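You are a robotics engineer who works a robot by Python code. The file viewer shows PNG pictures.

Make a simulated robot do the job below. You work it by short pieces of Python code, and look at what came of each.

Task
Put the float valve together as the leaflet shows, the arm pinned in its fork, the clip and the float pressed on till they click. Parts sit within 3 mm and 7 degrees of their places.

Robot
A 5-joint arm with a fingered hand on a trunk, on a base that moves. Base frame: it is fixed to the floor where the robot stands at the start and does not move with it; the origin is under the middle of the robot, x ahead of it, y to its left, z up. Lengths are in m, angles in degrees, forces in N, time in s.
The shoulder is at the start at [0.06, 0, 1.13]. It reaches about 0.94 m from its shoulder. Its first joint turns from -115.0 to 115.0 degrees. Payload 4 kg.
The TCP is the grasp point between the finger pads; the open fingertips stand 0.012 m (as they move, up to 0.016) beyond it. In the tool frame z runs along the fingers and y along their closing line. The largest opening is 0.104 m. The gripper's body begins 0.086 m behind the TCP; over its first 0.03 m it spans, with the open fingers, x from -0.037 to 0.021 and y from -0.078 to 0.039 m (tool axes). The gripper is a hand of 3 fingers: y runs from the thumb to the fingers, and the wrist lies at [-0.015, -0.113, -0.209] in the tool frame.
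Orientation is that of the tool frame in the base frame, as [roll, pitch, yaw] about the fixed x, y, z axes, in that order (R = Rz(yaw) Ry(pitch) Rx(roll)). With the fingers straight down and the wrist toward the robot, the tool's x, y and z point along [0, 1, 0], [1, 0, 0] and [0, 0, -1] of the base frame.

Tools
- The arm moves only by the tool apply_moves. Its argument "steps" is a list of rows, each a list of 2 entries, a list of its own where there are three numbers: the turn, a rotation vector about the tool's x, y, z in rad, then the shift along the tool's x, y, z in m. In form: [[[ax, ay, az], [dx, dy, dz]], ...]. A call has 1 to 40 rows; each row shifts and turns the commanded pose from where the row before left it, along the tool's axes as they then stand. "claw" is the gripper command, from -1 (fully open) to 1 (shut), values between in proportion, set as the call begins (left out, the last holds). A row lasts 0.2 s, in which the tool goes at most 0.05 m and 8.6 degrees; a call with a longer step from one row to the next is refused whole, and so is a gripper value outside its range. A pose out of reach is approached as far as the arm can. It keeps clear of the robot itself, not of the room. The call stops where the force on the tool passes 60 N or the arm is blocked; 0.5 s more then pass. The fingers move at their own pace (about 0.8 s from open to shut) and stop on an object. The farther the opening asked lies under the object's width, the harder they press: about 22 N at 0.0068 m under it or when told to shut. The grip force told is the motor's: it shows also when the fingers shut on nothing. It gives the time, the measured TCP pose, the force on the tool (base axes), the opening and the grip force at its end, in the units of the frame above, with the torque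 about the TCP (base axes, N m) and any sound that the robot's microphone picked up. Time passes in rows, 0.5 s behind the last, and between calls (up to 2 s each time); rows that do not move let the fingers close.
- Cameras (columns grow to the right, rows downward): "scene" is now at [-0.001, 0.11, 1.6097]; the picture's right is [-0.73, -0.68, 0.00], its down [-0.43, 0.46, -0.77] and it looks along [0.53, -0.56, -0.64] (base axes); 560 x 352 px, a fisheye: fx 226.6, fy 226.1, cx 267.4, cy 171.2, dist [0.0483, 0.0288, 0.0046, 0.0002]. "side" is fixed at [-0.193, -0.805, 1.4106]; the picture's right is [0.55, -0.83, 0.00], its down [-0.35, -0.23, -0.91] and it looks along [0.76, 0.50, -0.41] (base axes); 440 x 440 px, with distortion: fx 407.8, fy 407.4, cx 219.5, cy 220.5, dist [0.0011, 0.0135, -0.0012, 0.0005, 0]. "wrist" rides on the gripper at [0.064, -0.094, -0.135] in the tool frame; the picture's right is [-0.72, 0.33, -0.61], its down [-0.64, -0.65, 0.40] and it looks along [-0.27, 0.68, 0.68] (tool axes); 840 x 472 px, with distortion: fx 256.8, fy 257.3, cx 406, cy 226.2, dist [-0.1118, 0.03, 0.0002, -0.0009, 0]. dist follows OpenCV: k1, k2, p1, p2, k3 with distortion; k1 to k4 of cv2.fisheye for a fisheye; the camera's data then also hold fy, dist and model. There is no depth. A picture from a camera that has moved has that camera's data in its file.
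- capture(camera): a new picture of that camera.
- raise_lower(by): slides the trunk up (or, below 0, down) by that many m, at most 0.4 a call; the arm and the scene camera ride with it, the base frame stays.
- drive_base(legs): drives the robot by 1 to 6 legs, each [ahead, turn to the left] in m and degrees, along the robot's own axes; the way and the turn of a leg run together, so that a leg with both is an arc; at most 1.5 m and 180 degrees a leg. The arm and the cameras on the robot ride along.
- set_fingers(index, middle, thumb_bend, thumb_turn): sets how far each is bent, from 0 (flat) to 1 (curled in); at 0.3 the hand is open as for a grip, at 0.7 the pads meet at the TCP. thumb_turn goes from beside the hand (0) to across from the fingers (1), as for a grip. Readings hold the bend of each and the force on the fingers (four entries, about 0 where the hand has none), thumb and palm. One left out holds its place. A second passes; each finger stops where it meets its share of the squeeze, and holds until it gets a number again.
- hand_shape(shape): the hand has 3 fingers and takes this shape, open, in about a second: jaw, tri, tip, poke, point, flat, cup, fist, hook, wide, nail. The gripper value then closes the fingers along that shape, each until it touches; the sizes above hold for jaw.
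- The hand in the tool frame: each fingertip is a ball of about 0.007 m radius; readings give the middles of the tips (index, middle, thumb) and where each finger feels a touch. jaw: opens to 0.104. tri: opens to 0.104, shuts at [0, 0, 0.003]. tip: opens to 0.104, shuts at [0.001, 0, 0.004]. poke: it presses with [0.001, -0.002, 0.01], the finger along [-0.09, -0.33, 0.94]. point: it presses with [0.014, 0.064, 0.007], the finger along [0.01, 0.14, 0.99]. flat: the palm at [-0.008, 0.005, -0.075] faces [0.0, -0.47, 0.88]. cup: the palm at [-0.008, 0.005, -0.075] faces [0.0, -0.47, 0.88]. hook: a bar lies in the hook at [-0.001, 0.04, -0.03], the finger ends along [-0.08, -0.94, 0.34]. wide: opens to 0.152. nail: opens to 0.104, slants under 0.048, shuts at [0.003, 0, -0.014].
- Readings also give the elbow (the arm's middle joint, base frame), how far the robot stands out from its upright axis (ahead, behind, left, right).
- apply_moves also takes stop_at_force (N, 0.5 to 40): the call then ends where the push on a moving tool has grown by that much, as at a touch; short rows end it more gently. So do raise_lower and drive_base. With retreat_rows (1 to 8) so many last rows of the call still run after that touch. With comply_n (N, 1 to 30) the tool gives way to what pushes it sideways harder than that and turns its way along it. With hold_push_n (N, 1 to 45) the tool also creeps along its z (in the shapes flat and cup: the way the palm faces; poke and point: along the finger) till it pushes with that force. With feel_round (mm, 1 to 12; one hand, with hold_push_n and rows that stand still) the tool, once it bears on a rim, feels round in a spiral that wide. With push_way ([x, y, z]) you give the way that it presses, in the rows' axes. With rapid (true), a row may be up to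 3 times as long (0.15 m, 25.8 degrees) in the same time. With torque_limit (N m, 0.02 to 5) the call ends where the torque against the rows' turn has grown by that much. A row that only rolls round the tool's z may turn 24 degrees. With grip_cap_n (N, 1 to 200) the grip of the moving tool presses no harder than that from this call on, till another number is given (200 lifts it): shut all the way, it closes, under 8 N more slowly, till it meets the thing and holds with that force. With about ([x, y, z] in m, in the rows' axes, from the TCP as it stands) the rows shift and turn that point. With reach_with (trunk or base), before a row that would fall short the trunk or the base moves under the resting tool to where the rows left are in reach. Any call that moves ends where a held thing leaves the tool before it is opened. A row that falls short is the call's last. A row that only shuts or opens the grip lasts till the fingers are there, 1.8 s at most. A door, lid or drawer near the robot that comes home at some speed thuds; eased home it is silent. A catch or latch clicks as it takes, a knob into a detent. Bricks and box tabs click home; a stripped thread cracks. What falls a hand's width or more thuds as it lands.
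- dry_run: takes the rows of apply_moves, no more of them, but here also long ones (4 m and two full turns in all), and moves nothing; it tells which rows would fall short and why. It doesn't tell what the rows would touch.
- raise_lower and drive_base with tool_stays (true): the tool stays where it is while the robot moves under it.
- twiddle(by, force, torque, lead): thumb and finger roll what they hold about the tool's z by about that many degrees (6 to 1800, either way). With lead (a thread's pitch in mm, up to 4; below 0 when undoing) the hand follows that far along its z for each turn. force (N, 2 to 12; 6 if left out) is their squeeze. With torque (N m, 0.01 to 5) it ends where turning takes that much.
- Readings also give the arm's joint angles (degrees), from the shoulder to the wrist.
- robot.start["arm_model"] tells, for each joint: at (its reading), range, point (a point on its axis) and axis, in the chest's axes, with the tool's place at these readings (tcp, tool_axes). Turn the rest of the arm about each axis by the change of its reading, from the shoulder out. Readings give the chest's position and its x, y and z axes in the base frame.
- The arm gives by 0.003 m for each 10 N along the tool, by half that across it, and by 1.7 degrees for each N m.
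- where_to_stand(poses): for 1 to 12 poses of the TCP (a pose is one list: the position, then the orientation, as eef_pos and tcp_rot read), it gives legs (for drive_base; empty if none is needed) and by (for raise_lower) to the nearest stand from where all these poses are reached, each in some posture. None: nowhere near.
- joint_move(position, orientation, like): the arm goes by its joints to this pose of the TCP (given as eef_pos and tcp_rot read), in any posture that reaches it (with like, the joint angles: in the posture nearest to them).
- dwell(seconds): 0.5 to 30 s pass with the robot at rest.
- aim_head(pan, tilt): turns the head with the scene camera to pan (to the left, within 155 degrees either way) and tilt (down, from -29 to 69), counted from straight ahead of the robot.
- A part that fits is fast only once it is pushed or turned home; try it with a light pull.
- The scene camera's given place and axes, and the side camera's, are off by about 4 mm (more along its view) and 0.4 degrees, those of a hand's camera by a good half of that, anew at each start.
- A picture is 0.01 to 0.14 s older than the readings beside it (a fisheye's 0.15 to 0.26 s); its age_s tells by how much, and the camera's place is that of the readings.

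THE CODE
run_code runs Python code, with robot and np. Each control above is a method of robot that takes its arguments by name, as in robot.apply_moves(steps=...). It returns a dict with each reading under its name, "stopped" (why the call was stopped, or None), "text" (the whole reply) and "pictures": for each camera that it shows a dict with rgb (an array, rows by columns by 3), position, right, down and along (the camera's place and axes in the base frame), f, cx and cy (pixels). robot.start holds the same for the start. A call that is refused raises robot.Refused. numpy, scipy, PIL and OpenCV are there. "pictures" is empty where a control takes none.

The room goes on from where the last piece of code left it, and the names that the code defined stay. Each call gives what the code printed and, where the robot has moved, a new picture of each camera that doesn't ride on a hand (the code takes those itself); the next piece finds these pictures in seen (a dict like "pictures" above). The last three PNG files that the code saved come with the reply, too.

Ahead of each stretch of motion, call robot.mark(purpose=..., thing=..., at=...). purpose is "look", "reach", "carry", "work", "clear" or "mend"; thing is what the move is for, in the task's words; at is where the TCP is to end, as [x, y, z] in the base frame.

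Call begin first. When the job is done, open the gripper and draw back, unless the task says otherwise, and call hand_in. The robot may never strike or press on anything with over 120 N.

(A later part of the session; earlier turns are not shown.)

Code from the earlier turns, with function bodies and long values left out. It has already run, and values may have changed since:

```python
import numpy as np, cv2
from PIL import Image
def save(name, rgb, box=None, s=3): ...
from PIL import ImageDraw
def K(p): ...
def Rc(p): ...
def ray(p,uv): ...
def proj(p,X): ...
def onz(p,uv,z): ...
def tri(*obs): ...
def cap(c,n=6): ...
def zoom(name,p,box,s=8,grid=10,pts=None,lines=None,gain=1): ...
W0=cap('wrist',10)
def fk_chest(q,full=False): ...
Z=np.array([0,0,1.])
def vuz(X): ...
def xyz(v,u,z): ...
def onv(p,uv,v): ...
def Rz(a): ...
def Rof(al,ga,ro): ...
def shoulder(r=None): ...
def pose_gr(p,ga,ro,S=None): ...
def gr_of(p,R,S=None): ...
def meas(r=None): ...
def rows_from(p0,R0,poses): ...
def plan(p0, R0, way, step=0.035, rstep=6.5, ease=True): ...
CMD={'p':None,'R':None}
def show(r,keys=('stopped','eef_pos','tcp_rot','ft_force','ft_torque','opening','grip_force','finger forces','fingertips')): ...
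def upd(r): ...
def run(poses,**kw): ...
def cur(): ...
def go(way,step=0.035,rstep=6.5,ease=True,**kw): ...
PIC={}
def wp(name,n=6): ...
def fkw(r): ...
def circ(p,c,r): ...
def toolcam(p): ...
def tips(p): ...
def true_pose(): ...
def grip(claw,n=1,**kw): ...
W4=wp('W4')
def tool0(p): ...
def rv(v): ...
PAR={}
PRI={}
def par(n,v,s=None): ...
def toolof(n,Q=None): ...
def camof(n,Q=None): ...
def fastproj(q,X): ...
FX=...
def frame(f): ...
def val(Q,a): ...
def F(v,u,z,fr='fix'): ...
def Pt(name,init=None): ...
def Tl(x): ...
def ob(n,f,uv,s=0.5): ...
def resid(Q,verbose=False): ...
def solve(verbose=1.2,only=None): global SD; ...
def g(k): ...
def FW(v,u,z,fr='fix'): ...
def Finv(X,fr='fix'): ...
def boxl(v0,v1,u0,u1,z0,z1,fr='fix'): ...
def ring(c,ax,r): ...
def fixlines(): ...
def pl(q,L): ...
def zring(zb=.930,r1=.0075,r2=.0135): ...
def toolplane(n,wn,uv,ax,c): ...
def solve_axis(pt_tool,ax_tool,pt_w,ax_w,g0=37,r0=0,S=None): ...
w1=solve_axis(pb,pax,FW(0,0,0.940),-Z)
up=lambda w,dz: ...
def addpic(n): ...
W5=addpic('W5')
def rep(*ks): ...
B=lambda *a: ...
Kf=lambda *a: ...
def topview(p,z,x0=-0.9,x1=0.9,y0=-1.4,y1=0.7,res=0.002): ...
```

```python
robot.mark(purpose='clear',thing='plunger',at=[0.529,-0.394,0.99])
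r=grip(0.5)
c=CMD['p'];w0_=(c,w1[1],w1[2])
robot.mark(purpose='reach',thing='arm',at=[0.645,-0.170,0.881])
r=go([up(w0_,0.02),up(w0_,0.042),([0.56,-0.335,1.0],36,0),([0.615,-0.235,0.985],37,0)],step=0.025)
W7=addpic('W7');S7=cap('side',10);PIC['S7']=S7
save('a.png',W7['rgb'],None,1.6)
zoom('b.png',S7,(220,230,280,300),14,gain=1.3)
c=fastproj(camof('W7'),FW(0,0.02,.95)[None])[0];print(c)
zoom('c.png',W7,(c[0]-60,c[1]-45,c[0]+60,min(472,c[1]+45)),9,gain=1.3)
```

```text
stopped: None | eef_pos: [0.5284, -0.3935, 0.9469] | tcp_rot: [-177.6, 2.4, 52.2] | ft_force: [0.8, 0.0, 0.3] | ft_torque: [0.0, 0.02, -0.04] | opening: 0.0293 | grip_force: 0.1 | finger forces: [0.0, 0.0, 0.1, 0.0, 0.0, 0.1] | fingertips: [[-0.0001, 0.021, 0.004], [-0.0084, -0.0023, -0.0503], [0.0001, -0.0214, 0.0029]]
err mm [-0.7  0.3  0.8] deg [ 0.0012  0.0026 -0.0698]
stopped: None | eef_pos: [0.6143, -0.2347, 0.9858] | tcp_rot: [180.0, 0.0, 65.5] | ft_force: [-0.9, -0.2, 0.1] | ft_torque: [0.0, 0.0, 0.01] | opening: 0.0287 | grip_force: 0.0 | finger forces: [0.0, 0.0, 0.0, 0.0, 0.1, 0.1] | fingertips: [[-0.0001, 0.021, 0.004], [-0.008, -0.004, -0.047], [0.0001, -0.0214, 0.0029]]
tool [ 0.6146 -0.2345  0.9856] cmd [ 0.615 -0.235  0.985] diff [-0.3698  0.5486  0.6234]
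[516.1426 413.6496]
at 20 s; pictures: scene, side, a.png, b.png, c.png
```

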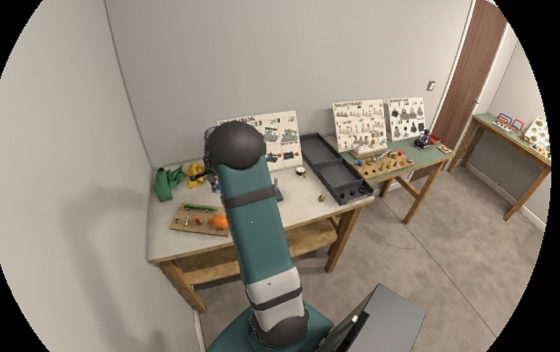

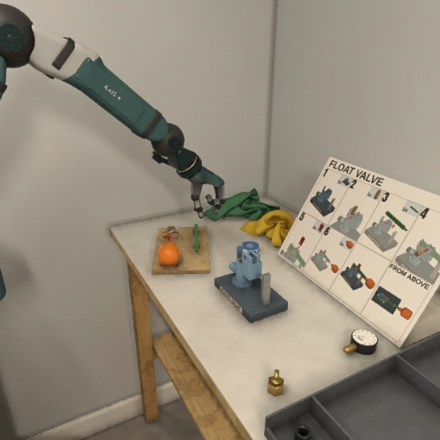

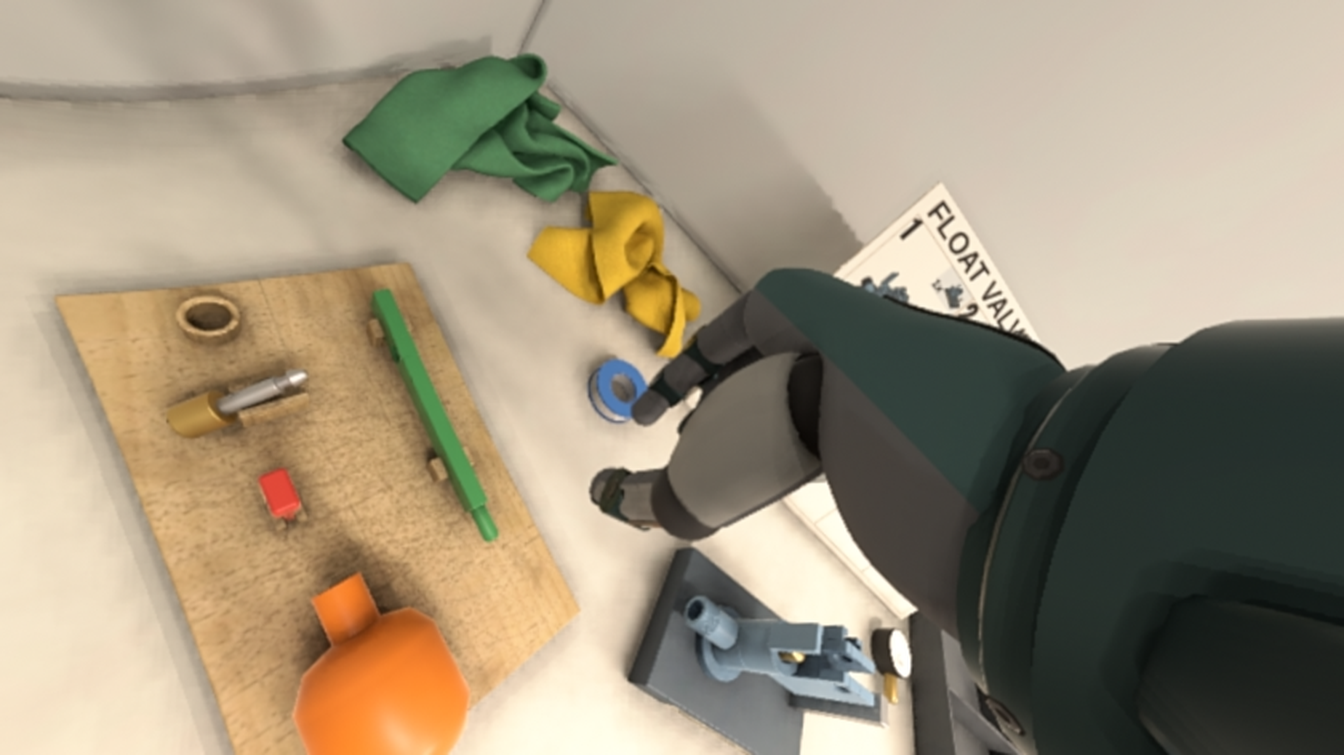

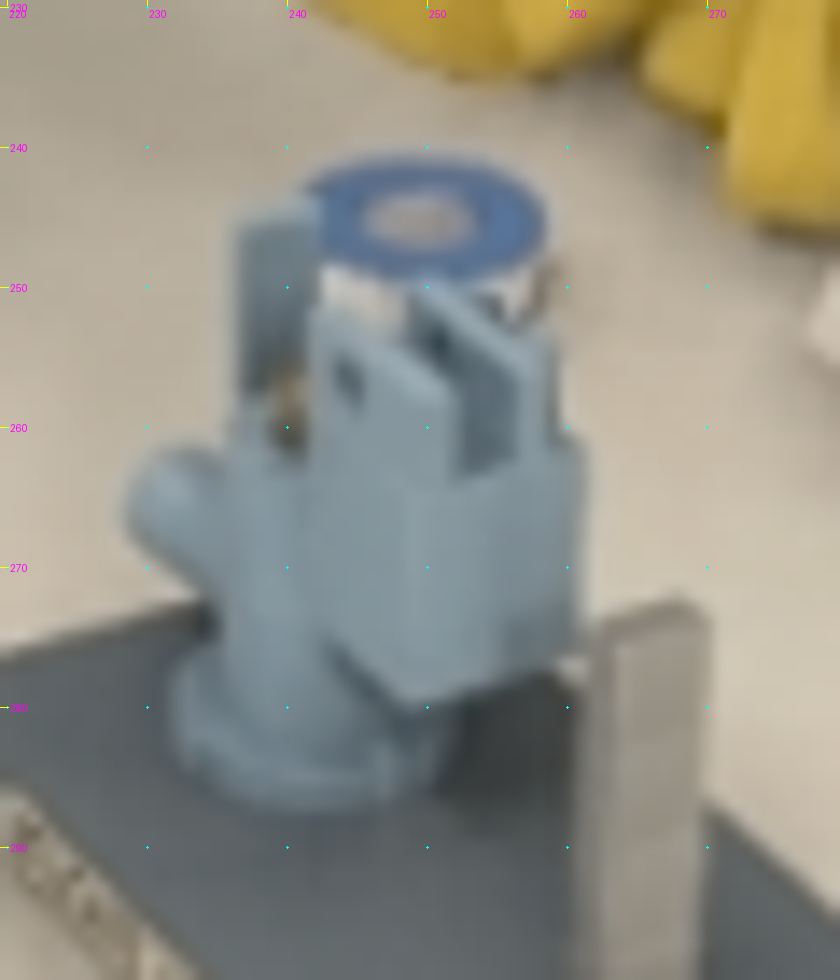

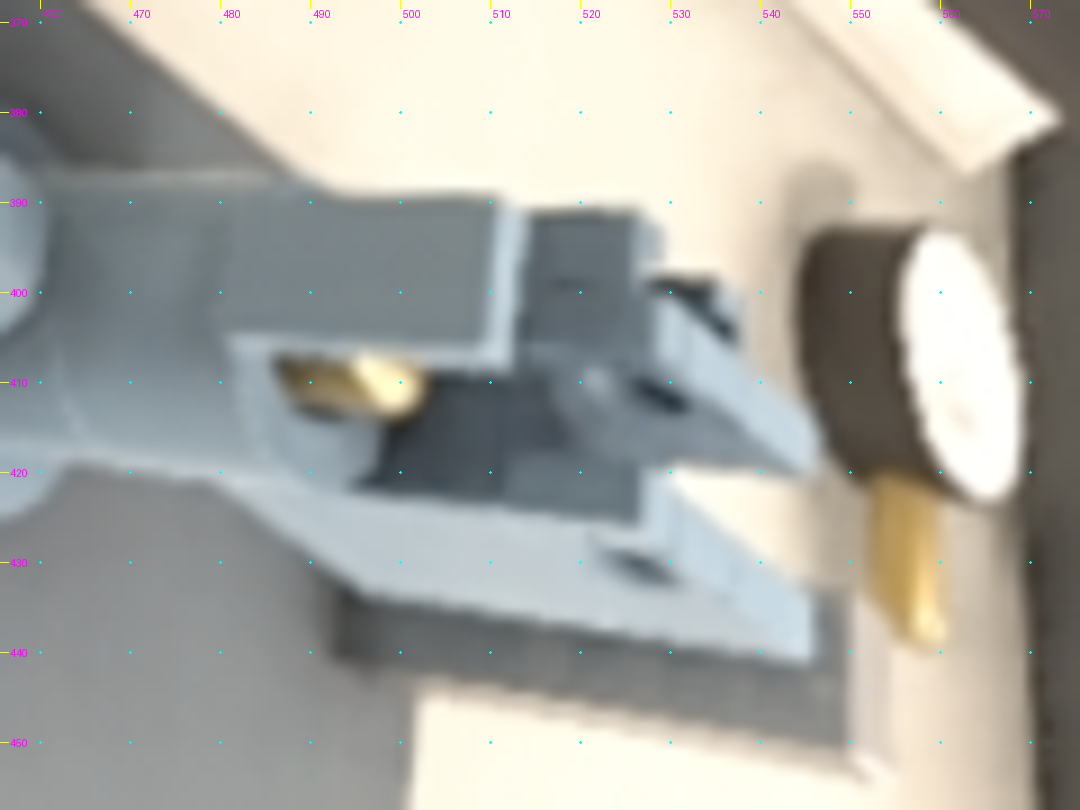

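```python
print('plunger top',Finv(camof('W7')['position']),[Finv(onz(camof('W7'),(500,409.5),z))*1000 for z in(.941,.943,.945,.947)])
r=upd(robot.drive_base(legs=[[0.06,0],[0.03,62]],tool_stays=True));CMD['p']=None
print(r['text']); print(gr_of(*meas()))
```

```text
plunger top [-0.0939 -0.241   1.1214] [array([ -2.5821,   5.4953, 941.    ]), array([ -3.5945,   2.7632, 943.    ]), array([ -4.6069,   0.031 , 945.    ]), array([ -5.6192,  -2.7011, 947.    ])]
time: 21.7
eef_pos: [0.6145, -0.2335, 0.9856]
tcp_rot: [179.8, 0.4, 65.2]
ft_force: [-0.1, -0.8, -0.2]
ft_torque: [-0.01, -0.01, -0.02]
opening: 0.0287
grip_force: 0.1
shape: tip
bend: [0.59, 0.93, 0.59, 1.0]
finger forces: [0.0, 0.0, 0.0, 0.0, 0.0, 0.0]
fingertips: [[-0.0001, 0.021, 0.004], [-0.008, -0.004, -0.047], [0.0001, -0.0214, 0.0029]]
joint angles: [25.3, 26.4, 0.0, 108.1, 0.0, 8.3, -0.7]
elbow: [0.2536, -0.08, 1.4159]
trunk travel left (down, up): [-0.643, 0.347]
robot x, y, heading: [0.0276, 0.0007, 0.1]
stands out: [0.635, 0.286, 0.326, 0.326]
chest position: [0.0273, 0.0, 1.1296]
chest axes: [[1.0, 0.0, -0.0003], [0.0, 1.0, 0.0], [0.0003, 0.0, 1.0]]
head pan, tilt: [-46.9, 39.5]
cut short: leg 1
(np.float64(-25.35421750253205), np.float64(37.1989255272355), np.float64(-0.6832873614891534), np.float64(0.01644499775698505), np.float64(0.4624144273525682), np.float64(0.06492121426298891))
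at 22 s; pictures: scene, side
```

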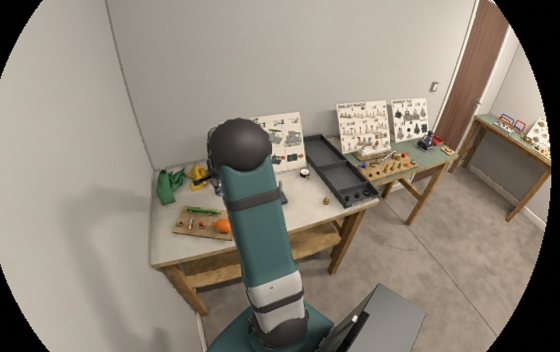

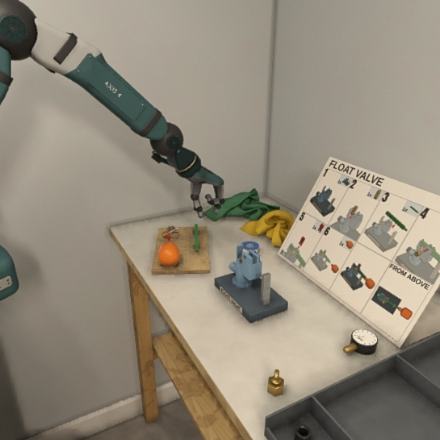

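```python
r=go([([0.618,-0.215,0.975],0,0)])
print(gr_of(*meas()))
r=upd(robot.drive_base(legs=[[0.032,0],[0.03,62]],tool_stays=True));CMD['p']=None
print(r['text']); print(gr_of(*meas()))
```

```text
err mm [ 1.5 -1.3  0. ] deg [ 0.0412  0.0943 -0.0348]
stopped: None | eef_pos: [0.6195, -0.2163, 0.975] | tcp_rot: [-142.9, 0.0, 66.4] | ft_force: [0.0, 0.4, 0.5] | ft_torque: [-0.02, 0.01, 0.01] | opening: 0.0287 | grip_force: 0.0 | finger forces: [0.1, 0.0, 0.1, 0.0, 0.1, 0.0] | fingertips: [[-0.0001, 0.021, 0.004], [-0.008, -0.004, -0.047], [0.0001, -0.0214, 0.0029]]
(np.float64(-23.61158475123032), np.float64(-0.10291101812798945), np.float64(-0.011584732543519285), np.float64(-2.0807779023556027e-05), np.float64(0.610303755216586), np.float64(0.0806583437205528))
time: 33.6
eef_pos: [0.6167, -0.2184, 0.977]
tcp_rot: [-142.9, 0.0, 66.4]
ft_force: [0.2, -0.1, -0.1]
ft_torque: [0.0, -0.01, 0.0]
opening: 0.0287
grip_force: 0.2
shape: tip
bend: [0.59, 0.93, 0.59, 1.0]
finger forces: [0.0, 0.0, 0.1, 0.1, 0.0, 0.0]
fingertips: [[-0.0001, 0.021, 0.004], [-0.008, -0.004, -0.047], [0.0001, -0.0214, 0.0029]]
joint angles: [92.2, 48.9, 0.0, 65.8, 0.0, 65.5, -6.9]
elbow: [0.3514, -0.0779, 1.325]
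trunk travel left (down, up): [-0.643, 0.347]
robot x, y, heading: [0.0825, 0.0123, 61.7]
stands out: [0.286, 0.286, 0.326, 0.669]
chest position: [0.084, 0.0149, 1.1301]
chest axes: [[0.4747, 0.8802, -0.0002], [-0.8802, 0.4747, 0.0002], [0.0002, 0.0001, 1.0]]
head pan, tilt: [-46.9, 39.5]
(np.float64(-30.62154468429977), np.float64(-0.10213921551176587), np.float64(-7.021533443019056), np.float64(-0.012580099657286944), np.float64(0.6169634066192882), np.float64(0.08217034372055254))
at 34 s; pictures: scene, side
```

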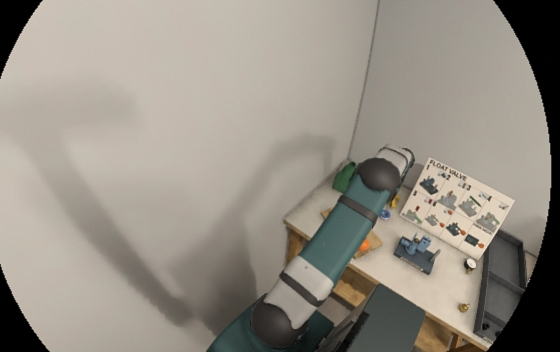

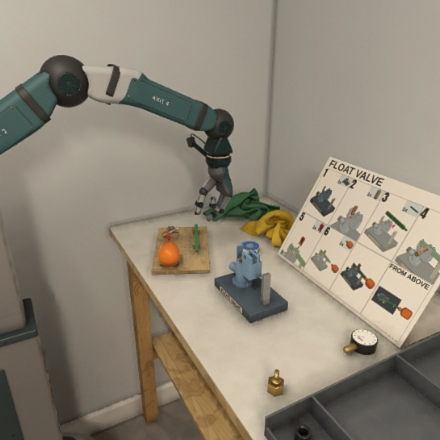

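```python
def axes(fr):
    o,M=frame(PAR[fr]);return M[:,0],M[:,1]
gc=np.array([-0.0025,-0.0012,0.0038])
vb,ub=axes('bar')
wg=solve_axis(gc,[0,1,0],FW(0,0.082,0.8778,'bar'),vb,43,-25)
Rg=pose_gr(*wg);print(wg,'z',Rg[:,2],'theta',np.degrees(np.arcsin(Rg[:,2]@ub)),gr_of(wg[0],Rg))
robot.mark(purpose='reach',thing='arm',at=np.round(wg[0],3).tolist())
r=upd(robot.hand_shape(shape='jaw'))
wh=solve_axis(gc,[0,1,0],FW(0,0.082+0.008,0.8778+0.035,'bar'),vb,43,-25)
r=go([wh],claw=0.25)
W8=addpic('W8')
def barlines(fr='bar'):
    vb,ub=axes(fr)
    return boxl(-g('at'),g('at'),0,g('aL'),g('az0'),g('az1'),fr)+[ring(FW(-g('at'),g('ahu'),g('ahz'),fr),vb,.004),ring(FW(0,g('aS'),g('asz'),fr),ub,.004)]
save('a.png',W8['rgb'],None,1.6)
zoom('b.png',W8,(290,150,470,420),4.5,gain=1.3,lines=pl(camof('W8'),barlines()))
```

```text
(array([ 0.6463, -0.1708,  0.8822]), np.float64(41.93062216020134), np.float64(32.98021814572361)) z [ 0.2904  0.2191 -0.9315] theta -21.3307233091103 (np.float64(-27.201729745701154), np.float64(41.93062216020133), np.float64(32.980218145723605), np.float64(6.239064810746541e-15), np.float64(0.44251391607749574), np.float64(-0.05846254562867448))
err mm [ 0.2209  1.4937 -0.0381] deg [ 0.2184  0.0206 -0.1578]
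stopped: None | eef_pos: [0.6402, -0.1741, 0.9172] | tcp_rot: [-179.8, -20.8, 36.8] | ft_force: [0.7, 0.7, 1.0] | ft_torque: [-0.03, -0.05, -0.01] | opening: 0.0393 | grip_force: 0.1 | finger forces: [0.0, 0.0, 0.0, 0.0, 0.0, 0.1] | fingertips: [[0.0057, 0.0266, 0.004], [-0.0101, 0.0269, 0.0046], [-0.0003, -0.0268, 0.0028]]
tool [ 0.6398 -0.1742  0.9179] cmd [ 0.64   -0.1756  0.9172] diff [-0.1753  1.4231  0.6184]
at 37 s; pictures: scene, side, a.png, b.png
```

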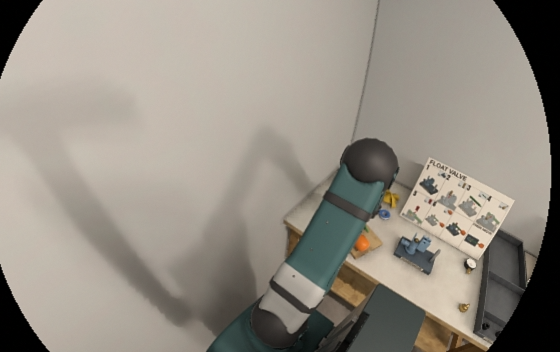

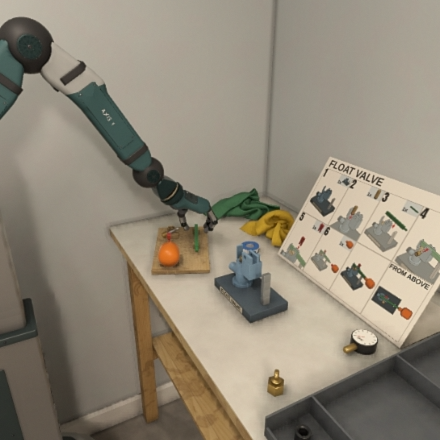

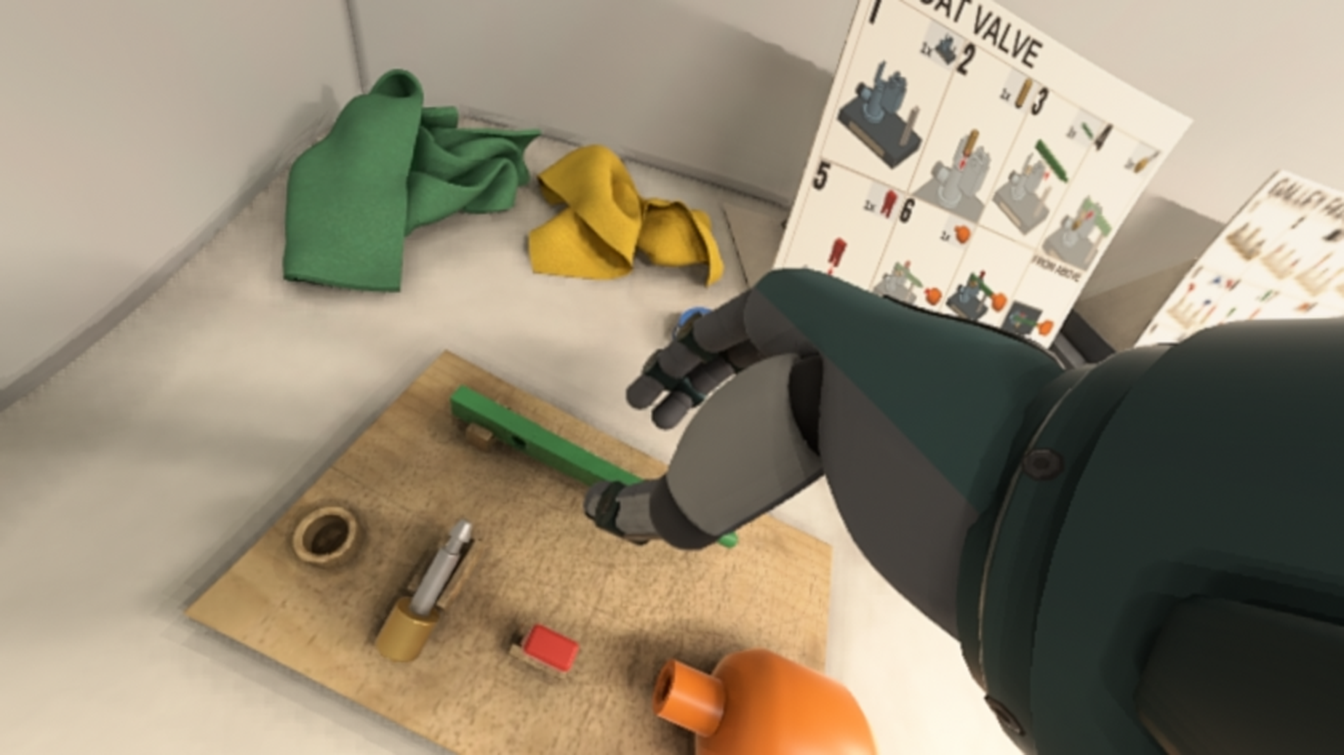

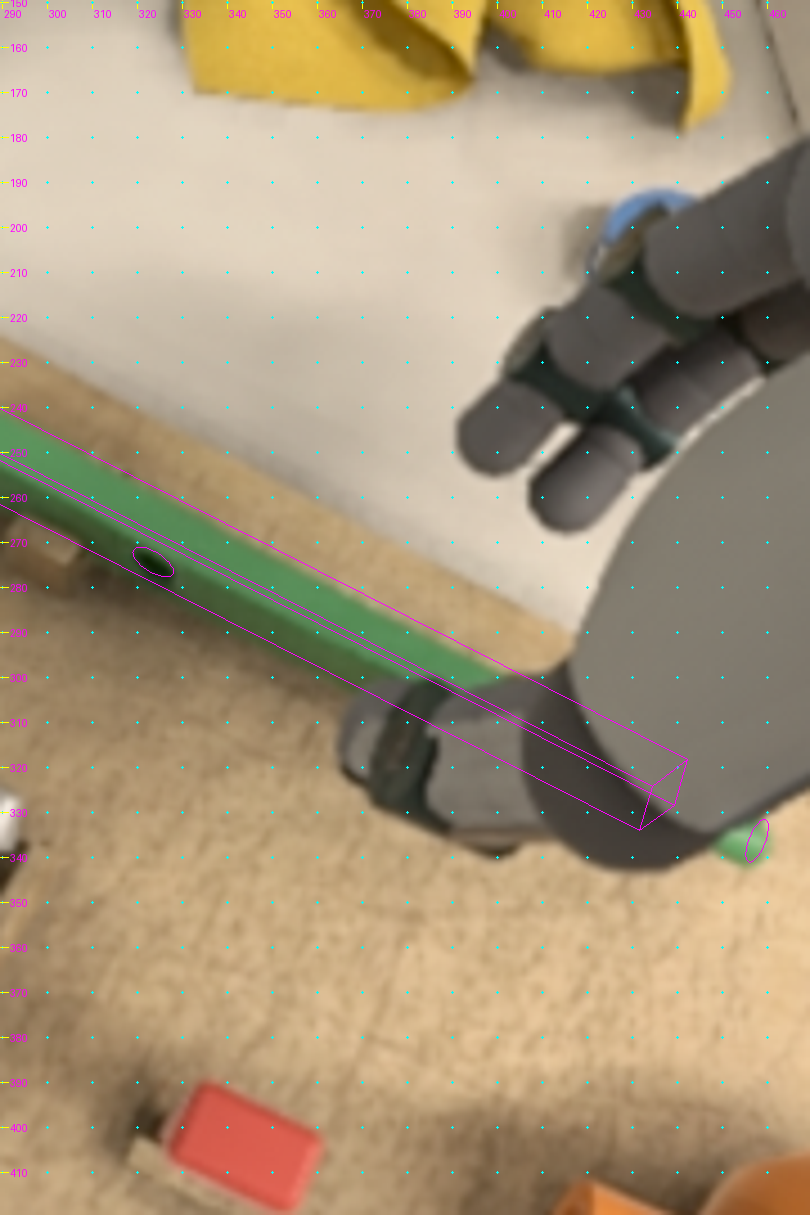

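```python
zoom('a.png',W8,(265,210,345,295),12,grid=5,gain=1.5)
zoom('b.png',W8,(225,315,375,430),8,grid=5,gain=1.3)
zoom('c.png',W7,(95,215,215,340),9,grid=5,gain=1.3)
```

```text
at 37 s; pictures: a.png, b.png, c.png
```

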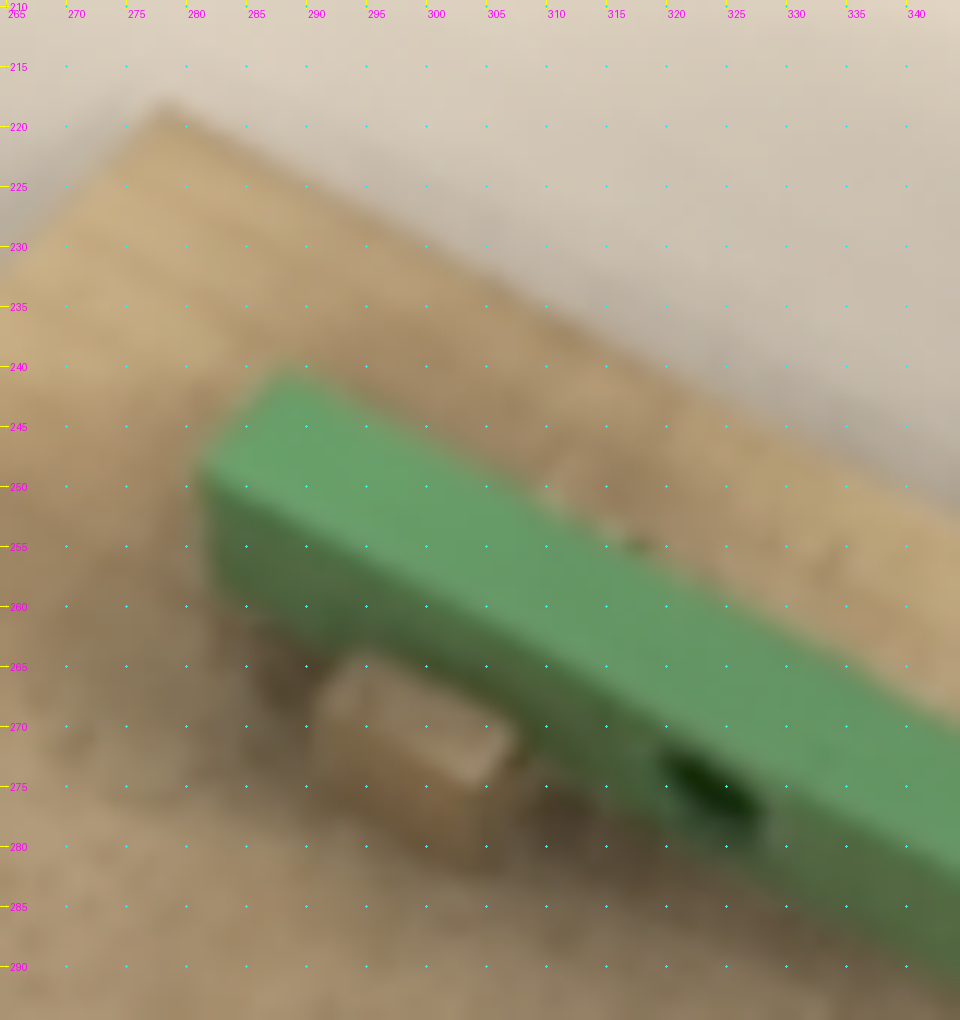

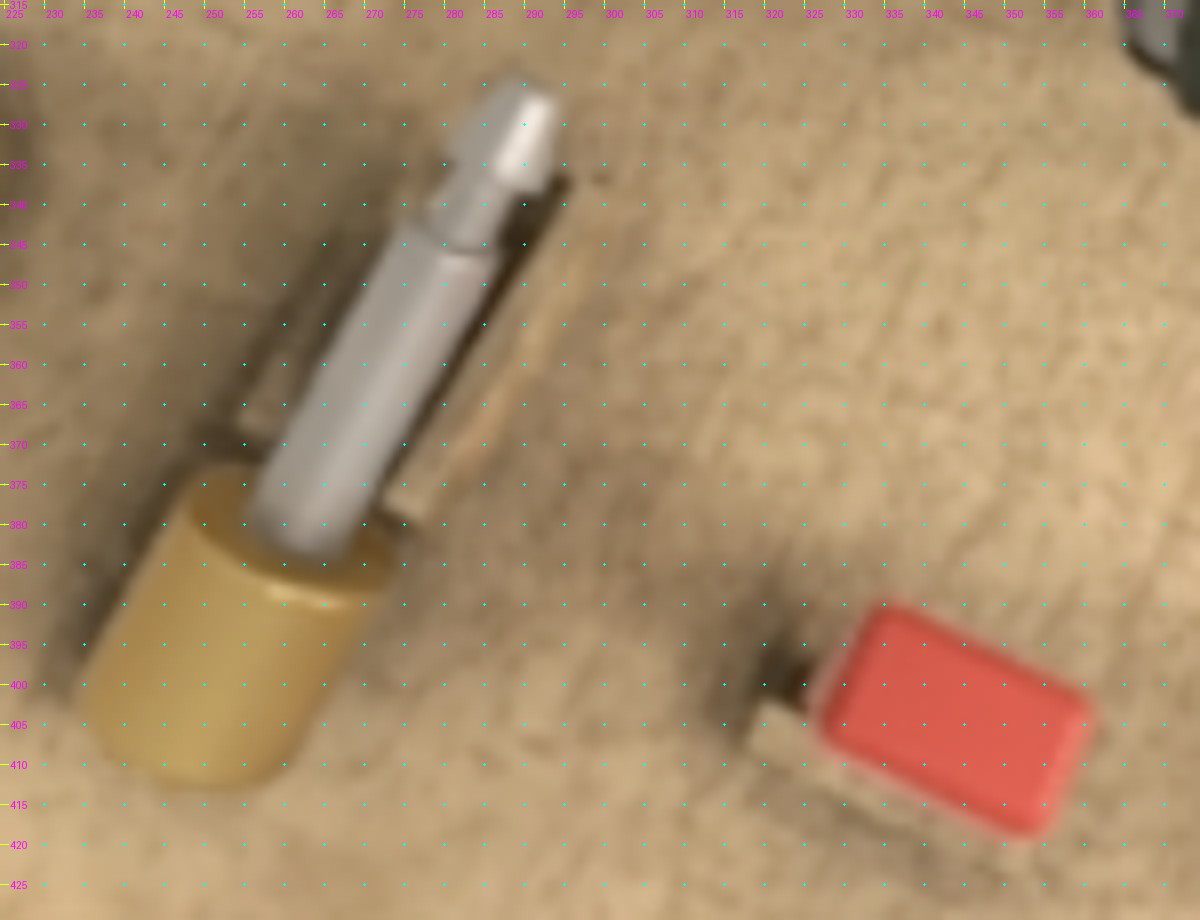

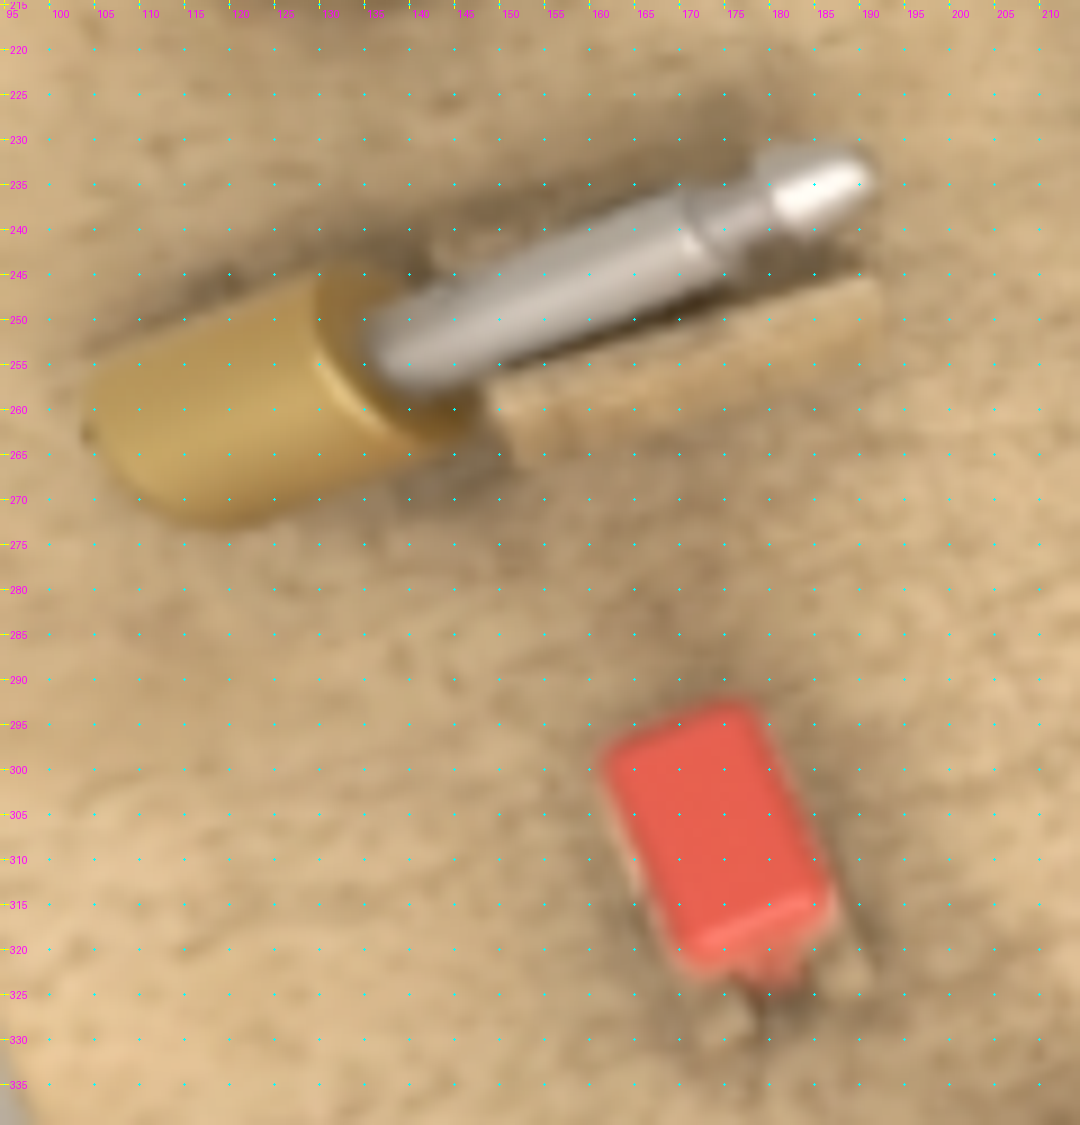

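```python
PRI['eW8']=(np.zeros(6),np.array([.001,.001,.0005]+[np.radians(.12)]*3))
for a,uv in [(('-at',0,'az1'),(280.8,248.3)),(('at',0,'az1'),(288.2,239.4)),(('-at',0,'az0'),(282.7,258.8)),(('-at','ahu','ahz'),(323.8,275.5))]: ob('W8',B(*a),uv,.6)
ob('W8',Pt('tc2'),(278.2,217.5),.6)
for n,a,uv in [('W8',('-kt','-kw','kz'),(325.7,406)),('W8',('kt','-kw','kz'),(334.3,388.3)),('W8',('kt','kw','kz'),(362.7,402.3)),('W8',('-kt','kw','kz'),(354,421)),
 ('W7',('-kt','-kw','kz'),(160.7,297.7)),('W7',('kt','-kw','kz'),(177.7,291)),('W7',('kt','kw','kz'),(187.3,313.3)),('W7',('-kt','kw','kz'),(170,320.5))]: ob(n,Kf(*a),uv,.7)
par('pin',[0.627,-0.080,0.877,np.radians(-53),np.radians(28)],[.02,.02,.02,.2,.2])
for k,v in dict(nh=-.015,ng0=.024,ng1=.029,nt=.035).items(): par(k,[v],[.01])
def pindir(x): return np.array([np.cos(x[3])*np.cos(x[4]),np.sin(x[3])*np.cos(x[4]),np.sin(x[4])])
def N(a,k='pin'):
    f=lambda Q,n:Q[k][:3]+pindir(Q[k])*val(Q,a);f.label=f'{k}({a})';return f
for n,L in dict(W8=[('nt',(290,325.7)),('ng1',(286.5,335.8)),('ng0',(281,344.3)),(0,(261,381)),('nh',(246.5,406))],W7=[('nt',(190.3,233.3)),('ng1',(181,236.5)),('ng0',(173.5,240)),(0,(138.5,253.7)),('nh',(112,264))],
  W2=[('nt',(411.3,343.7)),('ng1',(403.3,346.3)),('ng0',(396,349)),(0,(365.3,356.7)),('nh',(345.3,362.8))],W1=[('nt',(425.3,256.7)),(0,(397,260.5)),('nh',(384,262.3))],W0=[('nt',(606,110.7)),(0,(580,110)),('nh',(568,109))]).items():
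    for a,uv in L: ob(n,N(a),uv,.7)
for a,uv in [(('-sw','s0','zs'),(509,406)),(('sw','s0','zs'),(511.3,389)),(('-sw','s1','zs'),(512.3,409)),(('-c2','cu0','zc'),(526.8,425.8)),(('-c2','cu1','zc'),(546,441.3)),(('c1','cu1','zc'),(546.8,420.8)),(('-c2','hu','hz'),(526,430.5)),(('-pw','p0','zp'),(549.5,451)),(('-sw','s0','zr'),(480.7,404.7))]: ob('W7',F(*a),uv,.6)
solve()
rep('mount','eW8','eW7','bar','at','az0','az1','aL','aS','ahu','ahz','asz','clip','kt','kw','kz','kz0','pin','nh','ng0','ng1','nt');print(np.degrees(PAR['bar'][2]),np.degrees(PAR['clip'][2]),np.degrees(PAR['pin'][3:]))
rep('fix',*FX,'zr')
def offset(n):  # true tool minus commanded
    return toolof(n)[0]-CMD['p']
print(offset('W8')*1000)
```

```text
W4 fix(c1,hu,hz) [-1.4  0.1]
W4 tape [0.4 1.3]
W1 fix(c2,cu0,zc) [-0.2 -1.3]
W1 fix(-c2,hu,hz) [1.  1.4]
W0 clip(-kt,kw,kz) [ 0.2 -1.3]
W8 pin(nt) [1.5 0.3]
cost 74.8146164730318 328
mount [ 0.6 -1.  -1.2  0.4 -0.8  0.6]±[0.6 0.9 1.1 1.7 1.6 1.5]; eW8 [ 0.6 -0.4 -0.3  0.2  0.3  1.2]±[0.5 0.4 0.5 2.  2.  1.9]; eW7 [ 0.3 -0.2  0.2 -0.2 -0.7 -1. ]±[0.3 0.3 0.3 1.5 1.7 1.2]; bar [ 709.7 -120.8 -925.5]±[1.1 1.  2.8]; at [4.5]±[0.1]; az0 [870.4]±[1.5]; az1 [885.9]±[1.4]; aL [137.8]±[0.5]; aS [157.1]±[0.7]; ahu [38.3]±[0.5]; ahz [879.3]±[1.6]; asz [878.3]±[1.6]; clip [ 589.7 -114.2 -927.5]±[ 0.8  0.9 12.1]; kt [4.7]±[0.1]; kw [8.5]±[0.1]; kz [900.]±[1.5]; kz0 [887.3]±[1.8]; pin [ 625.1  -78.6  878.8 -934.6  462.3]±[ 1.   0.9  1.5  8.1 17. ]; nh [-15.9]±[0.4]; ng0 [23.8]±[0.4]; ng1 [29.6]±[0.4]; nt [36.1]±[0.4]
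-53.028971367722484 -53.144043562998576 [-53.5482  26.487 ]
fix [ 524.4 -393.3 -488.8]±[0.6 1.2 2.3]; bw [49.1]±[0.3]; u0 [-49.2]±[0.5]; u1 [113.7]±[0.8]; zb [873.6]±[1.4]; zt [853.]±[1.6]; sw [7.7]±[0.1]; s0 [-17.5]±[0.2]; s1 [-13.]±[0.]; zs [967.8]±[1.3]; c1 [5.5]±[0.2]; c2 [11.7]±[0.2]; cu0 [14.4]±[0.4]; cu1 [48.3]±[0.6]; zc [966.9]±[1.3]; pw [8.5]±[0.2]; p0 [91.]±[0.6]; p1 [99.8]±[0.7]; zp [949.]±[1.3]; hu [26.8]±[0.8]; hz [959.3]±[1.4]; zr [935.4]±[1.4]
[0.3947 0.9778 0.345 ]
at 37 s; pictures: none, as the robot has not moved
```

```python
off=offset('W8')
vb,ub=axes('bar')
wg=solve_axis(gc,[0,1,0],FW(0,0.082,0.8785,'bar')-off,vb,43,33)
r=go([wg],step=0.014)
r=grip(1,grip_cap_n=18)
print(r['text'])
W9=addpic('W9')
zoom('b.png',W9,(250,190,480,350),5,gain=1.3,lines=pl(camof('W9'),barlines()))
```

```text
err mm [ 0.0593 -0.2196  0.7964] deg [0.0115 0.1394 0.2652]
stopped: None | eef_pos: [0.6453, -0.1717, 0.8834] | tcp_rot: [-179.9, -21.2, 37.2] | ft_force: [0.4, 0.1, -0.6] | ft_torque: [0.01, 0.0, -0.02] | opening: 0.0393 | grip_force: 0.0 | finger forces: [0.0, 0.0, 0.0, 0.0, 0.1, 0.0] | fingertips: [[0.0057, 0.0266, 0.004], [-0.0101, 0.0269, 0.0046], [-0.0003, -0.0268, 0.0028]]
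stopped: None | eef_pos: [0.6451, -0.1698, 0.8835] | tcp_rot: [-179.9, -21.3, 37.1] | ft_force: [-0.1, -0.6, -0.4] | ft_torque: [-0.01, 0.04, -0.08] | opening: 0.0032 | grip_force: 17.6 | finger forces: [13.2, 4.9, 0.0, 0.0, 17.8, 0.0] | fingertips: [[0.0103, 0.0047, 0.0035], [-0.011, 0.007, 0.0035], [0.0009, -0.0136, 0.003]]
time: 41.5
eef_pos: [0.6451, -0.1698, 0.8835]
tcp_rot: [-179.9, -21.3, 37.1]
ft_force: [-0.1, -0.6, -0.4]
mean force: [0.35, -0.33, 0.14]
ft_torque: [-0.01, 0.04, -0.08]
opening: 0.0032
grip_force: 17.6
shape: jaw
bend: [0.7, 0.7, 0.65, 1.0]
finger forces: [13.2, 4.9, 0.0, 0.0, 17.8, 0.0]
fingertips: [[0.0103, 0.0047, 0.0035], [-0.011, 0.007, 0.0035], [0.0009, -0.0136, 0.003]]
touch: [[0.0102, 0.0014, 0.0038], [-0.0124, 0.0018, 0.0042], [0.0008, -0.0088, 0.0027]]
joint angles: [88.8, 39.3, 0.0, 112.9, 0.0, -13.9, 33.0]
elbow: [0.3273, -0.0435, 1.3707]
joints allow a turn about the tool's z of: [0.0, 0.0]
trunk travel left (down, up): [-0.643, 0.347]
robot x, y, heading: [0.0825, 0.0123, 61.6]
stands out: [0.286, 0.286, 0.326, 0.62]
chest position: [0.0839, 0.0147, 1.1301]
chest axes: [[0.4751, 0.8799, 0.0], [-0.8799, 0.4751, 0.0002], [0.0001, -0.0001, 1.0]]
head pan, tilt: [-46.9, 39.5]
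tool [ 0.6456 -0.1702  0.8834] cmd [ 0.6452 -0.1715  0.8826] diff [0.3149 1.2896 0.8419]
at 41 s; pictures: scene, side, b.png
```

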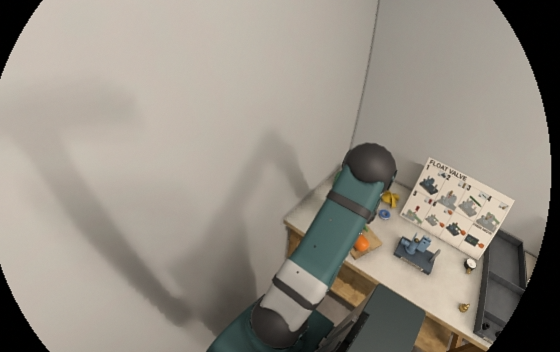

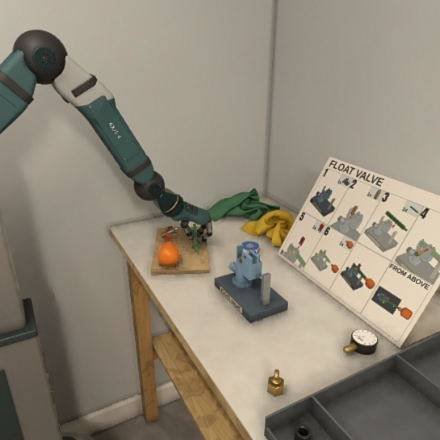

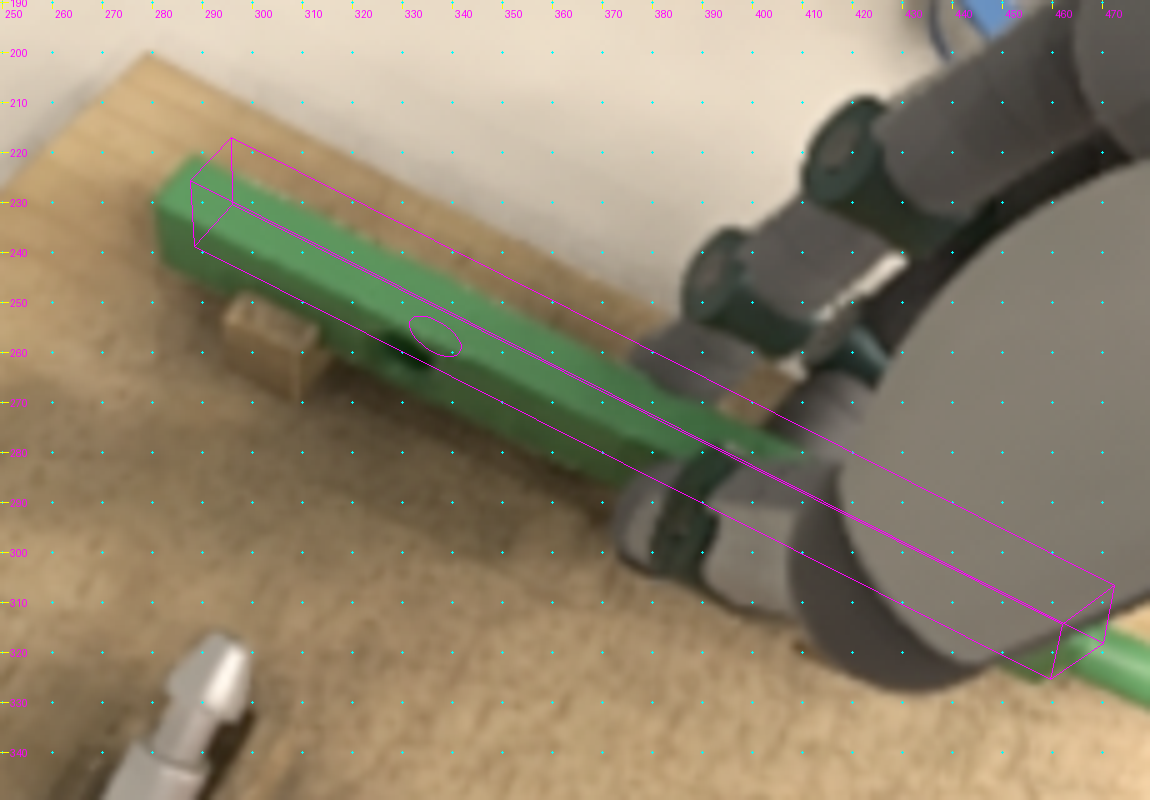

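```python
q=camof('W9')
for k in('tc1','tc2','tc3','pintip'): print(k,fastproj(q,PAR[k][None]))
pts=fastproj(q,np.array([PAR[k] for k in('tc1','tc2','tc3')]+[N(a)(PAR,0) for a in('nt','ng1','ng0',0,'nh')]))
zoom('a.png',W9,(70,170,580,472),2.6,grid=20,gain=1.3,pts=pts,lines=pl(q,barlines()+boxl(-g('kt'),g('kt'),-g('kw'),g('kw'),g('kz0'),g('kz'),'clip')))
S9=cap('side',10);PIC['S9']=S9
zoom('b.png',S9,(145,205,220,285),13)
```

```text
tc1 [[ 82.5135 381.2292]]
tc2 [[283.8659 196.7527]]
tc3 [[552.0648 333.3871]]
pintip [[301.1579 311.4058]]
at 41 s; pictures: a.png, b.png
```

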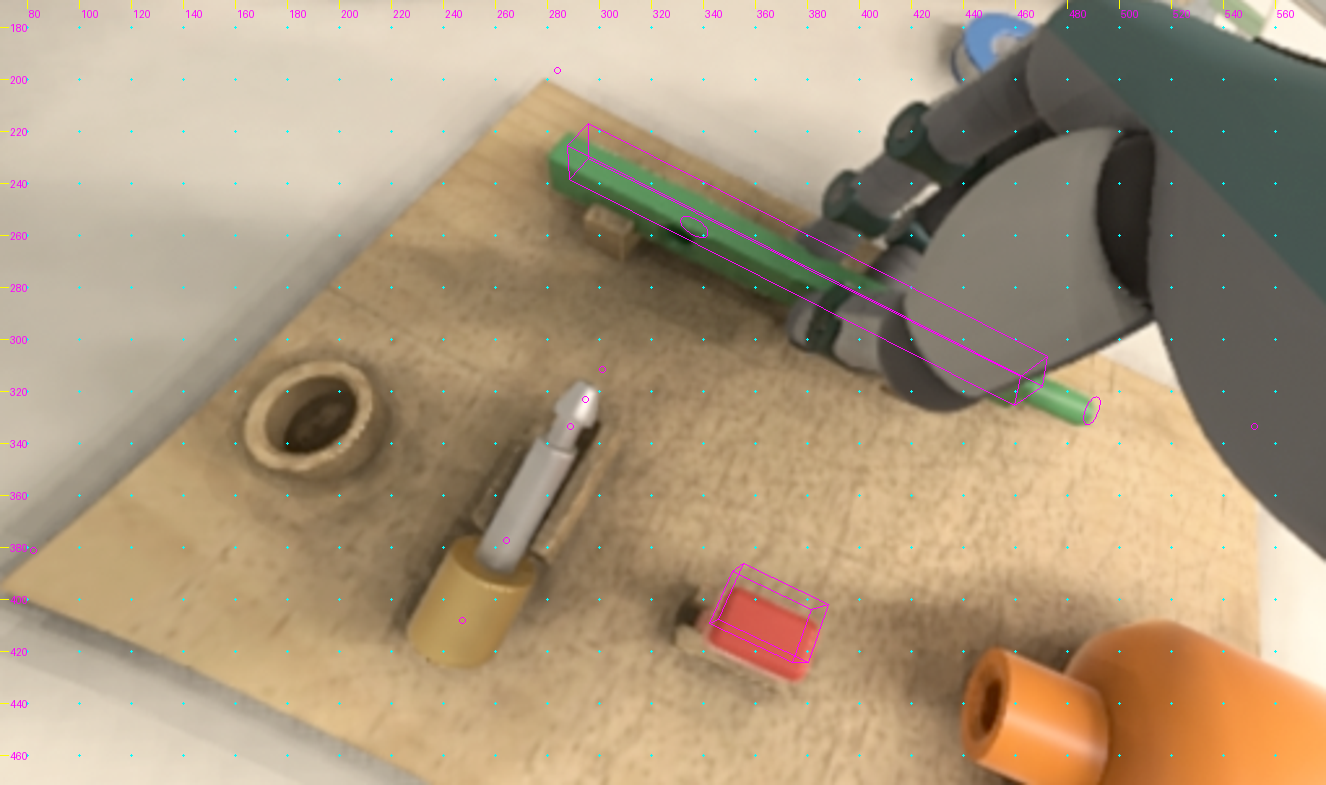

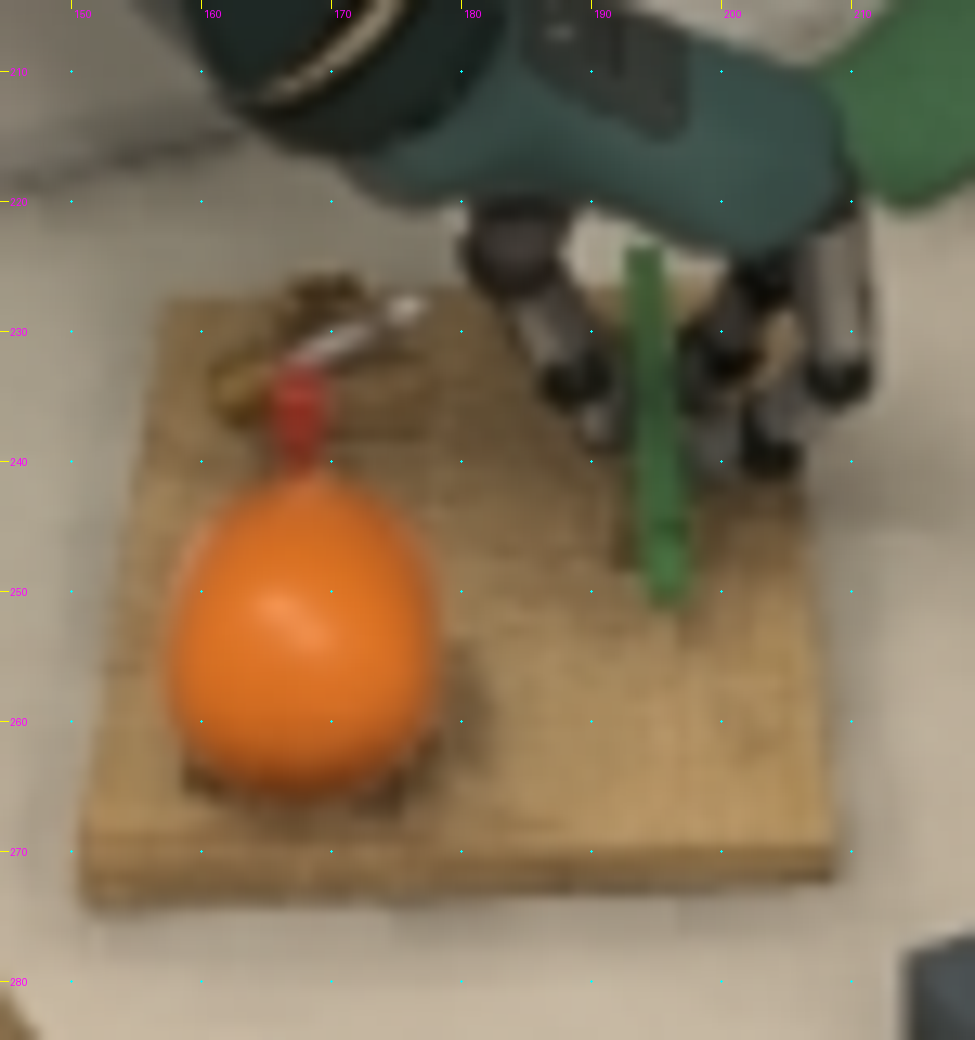

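```python
tgt=FW(0,0.070,0.962)
robot.mark(purpose='carry',thing='arm',at=np.round(tgt,3).tolist())
p,R=cur();al=gr_of(p,R)[0];rad=Rz(al)[:,0]
r=go([up(wg,0.012),up(wg,0.04),(wg[0]+rad*0.045+Z*0.123,wg[1],wg[2])],step=0.028)
W10=addpic('W10')
save('a.png',W10['rgb'],None,1.6)
zoom('b.png',W10,(268,210,348,290),12,grid=5,gain=1.5)
zoom('c.png',W10,(435,295,505,345),12,grid=5,gain=1.5)
```

```text
err mm [ 0.9663  0.8096 -1.2036] deg [ 0.0577 -0.0764  0.1287]
stopped: None | eef_pos: [0.6862, -0.1913, 1.0044] | tcp_rot: [-180.0, -21.4, 37.1] | ft_force: [-0.5, -0.7, -0.3] | ft_torque: [-0.02, 0.0, 0.04] | opening: 0.0024 | grip_force: 18.3 | finger forces: [12.8, 5.3, 0.0, 0.1, 18.0, 0.0] | fingertips: [[0.0095, 0.0028, 0.0041], [-0.011, 0.007, 0.0035], [0.0005, -0.0144, 0.0037]]
tool [ 0.6866 -0.1911  1.0057] cmd [ 0.6852 -0.1921  1.0056] diff [1.3617 0.9727 0.0959]
at 44 s; pictures: scene, side, a.png, b.png, c.png
```

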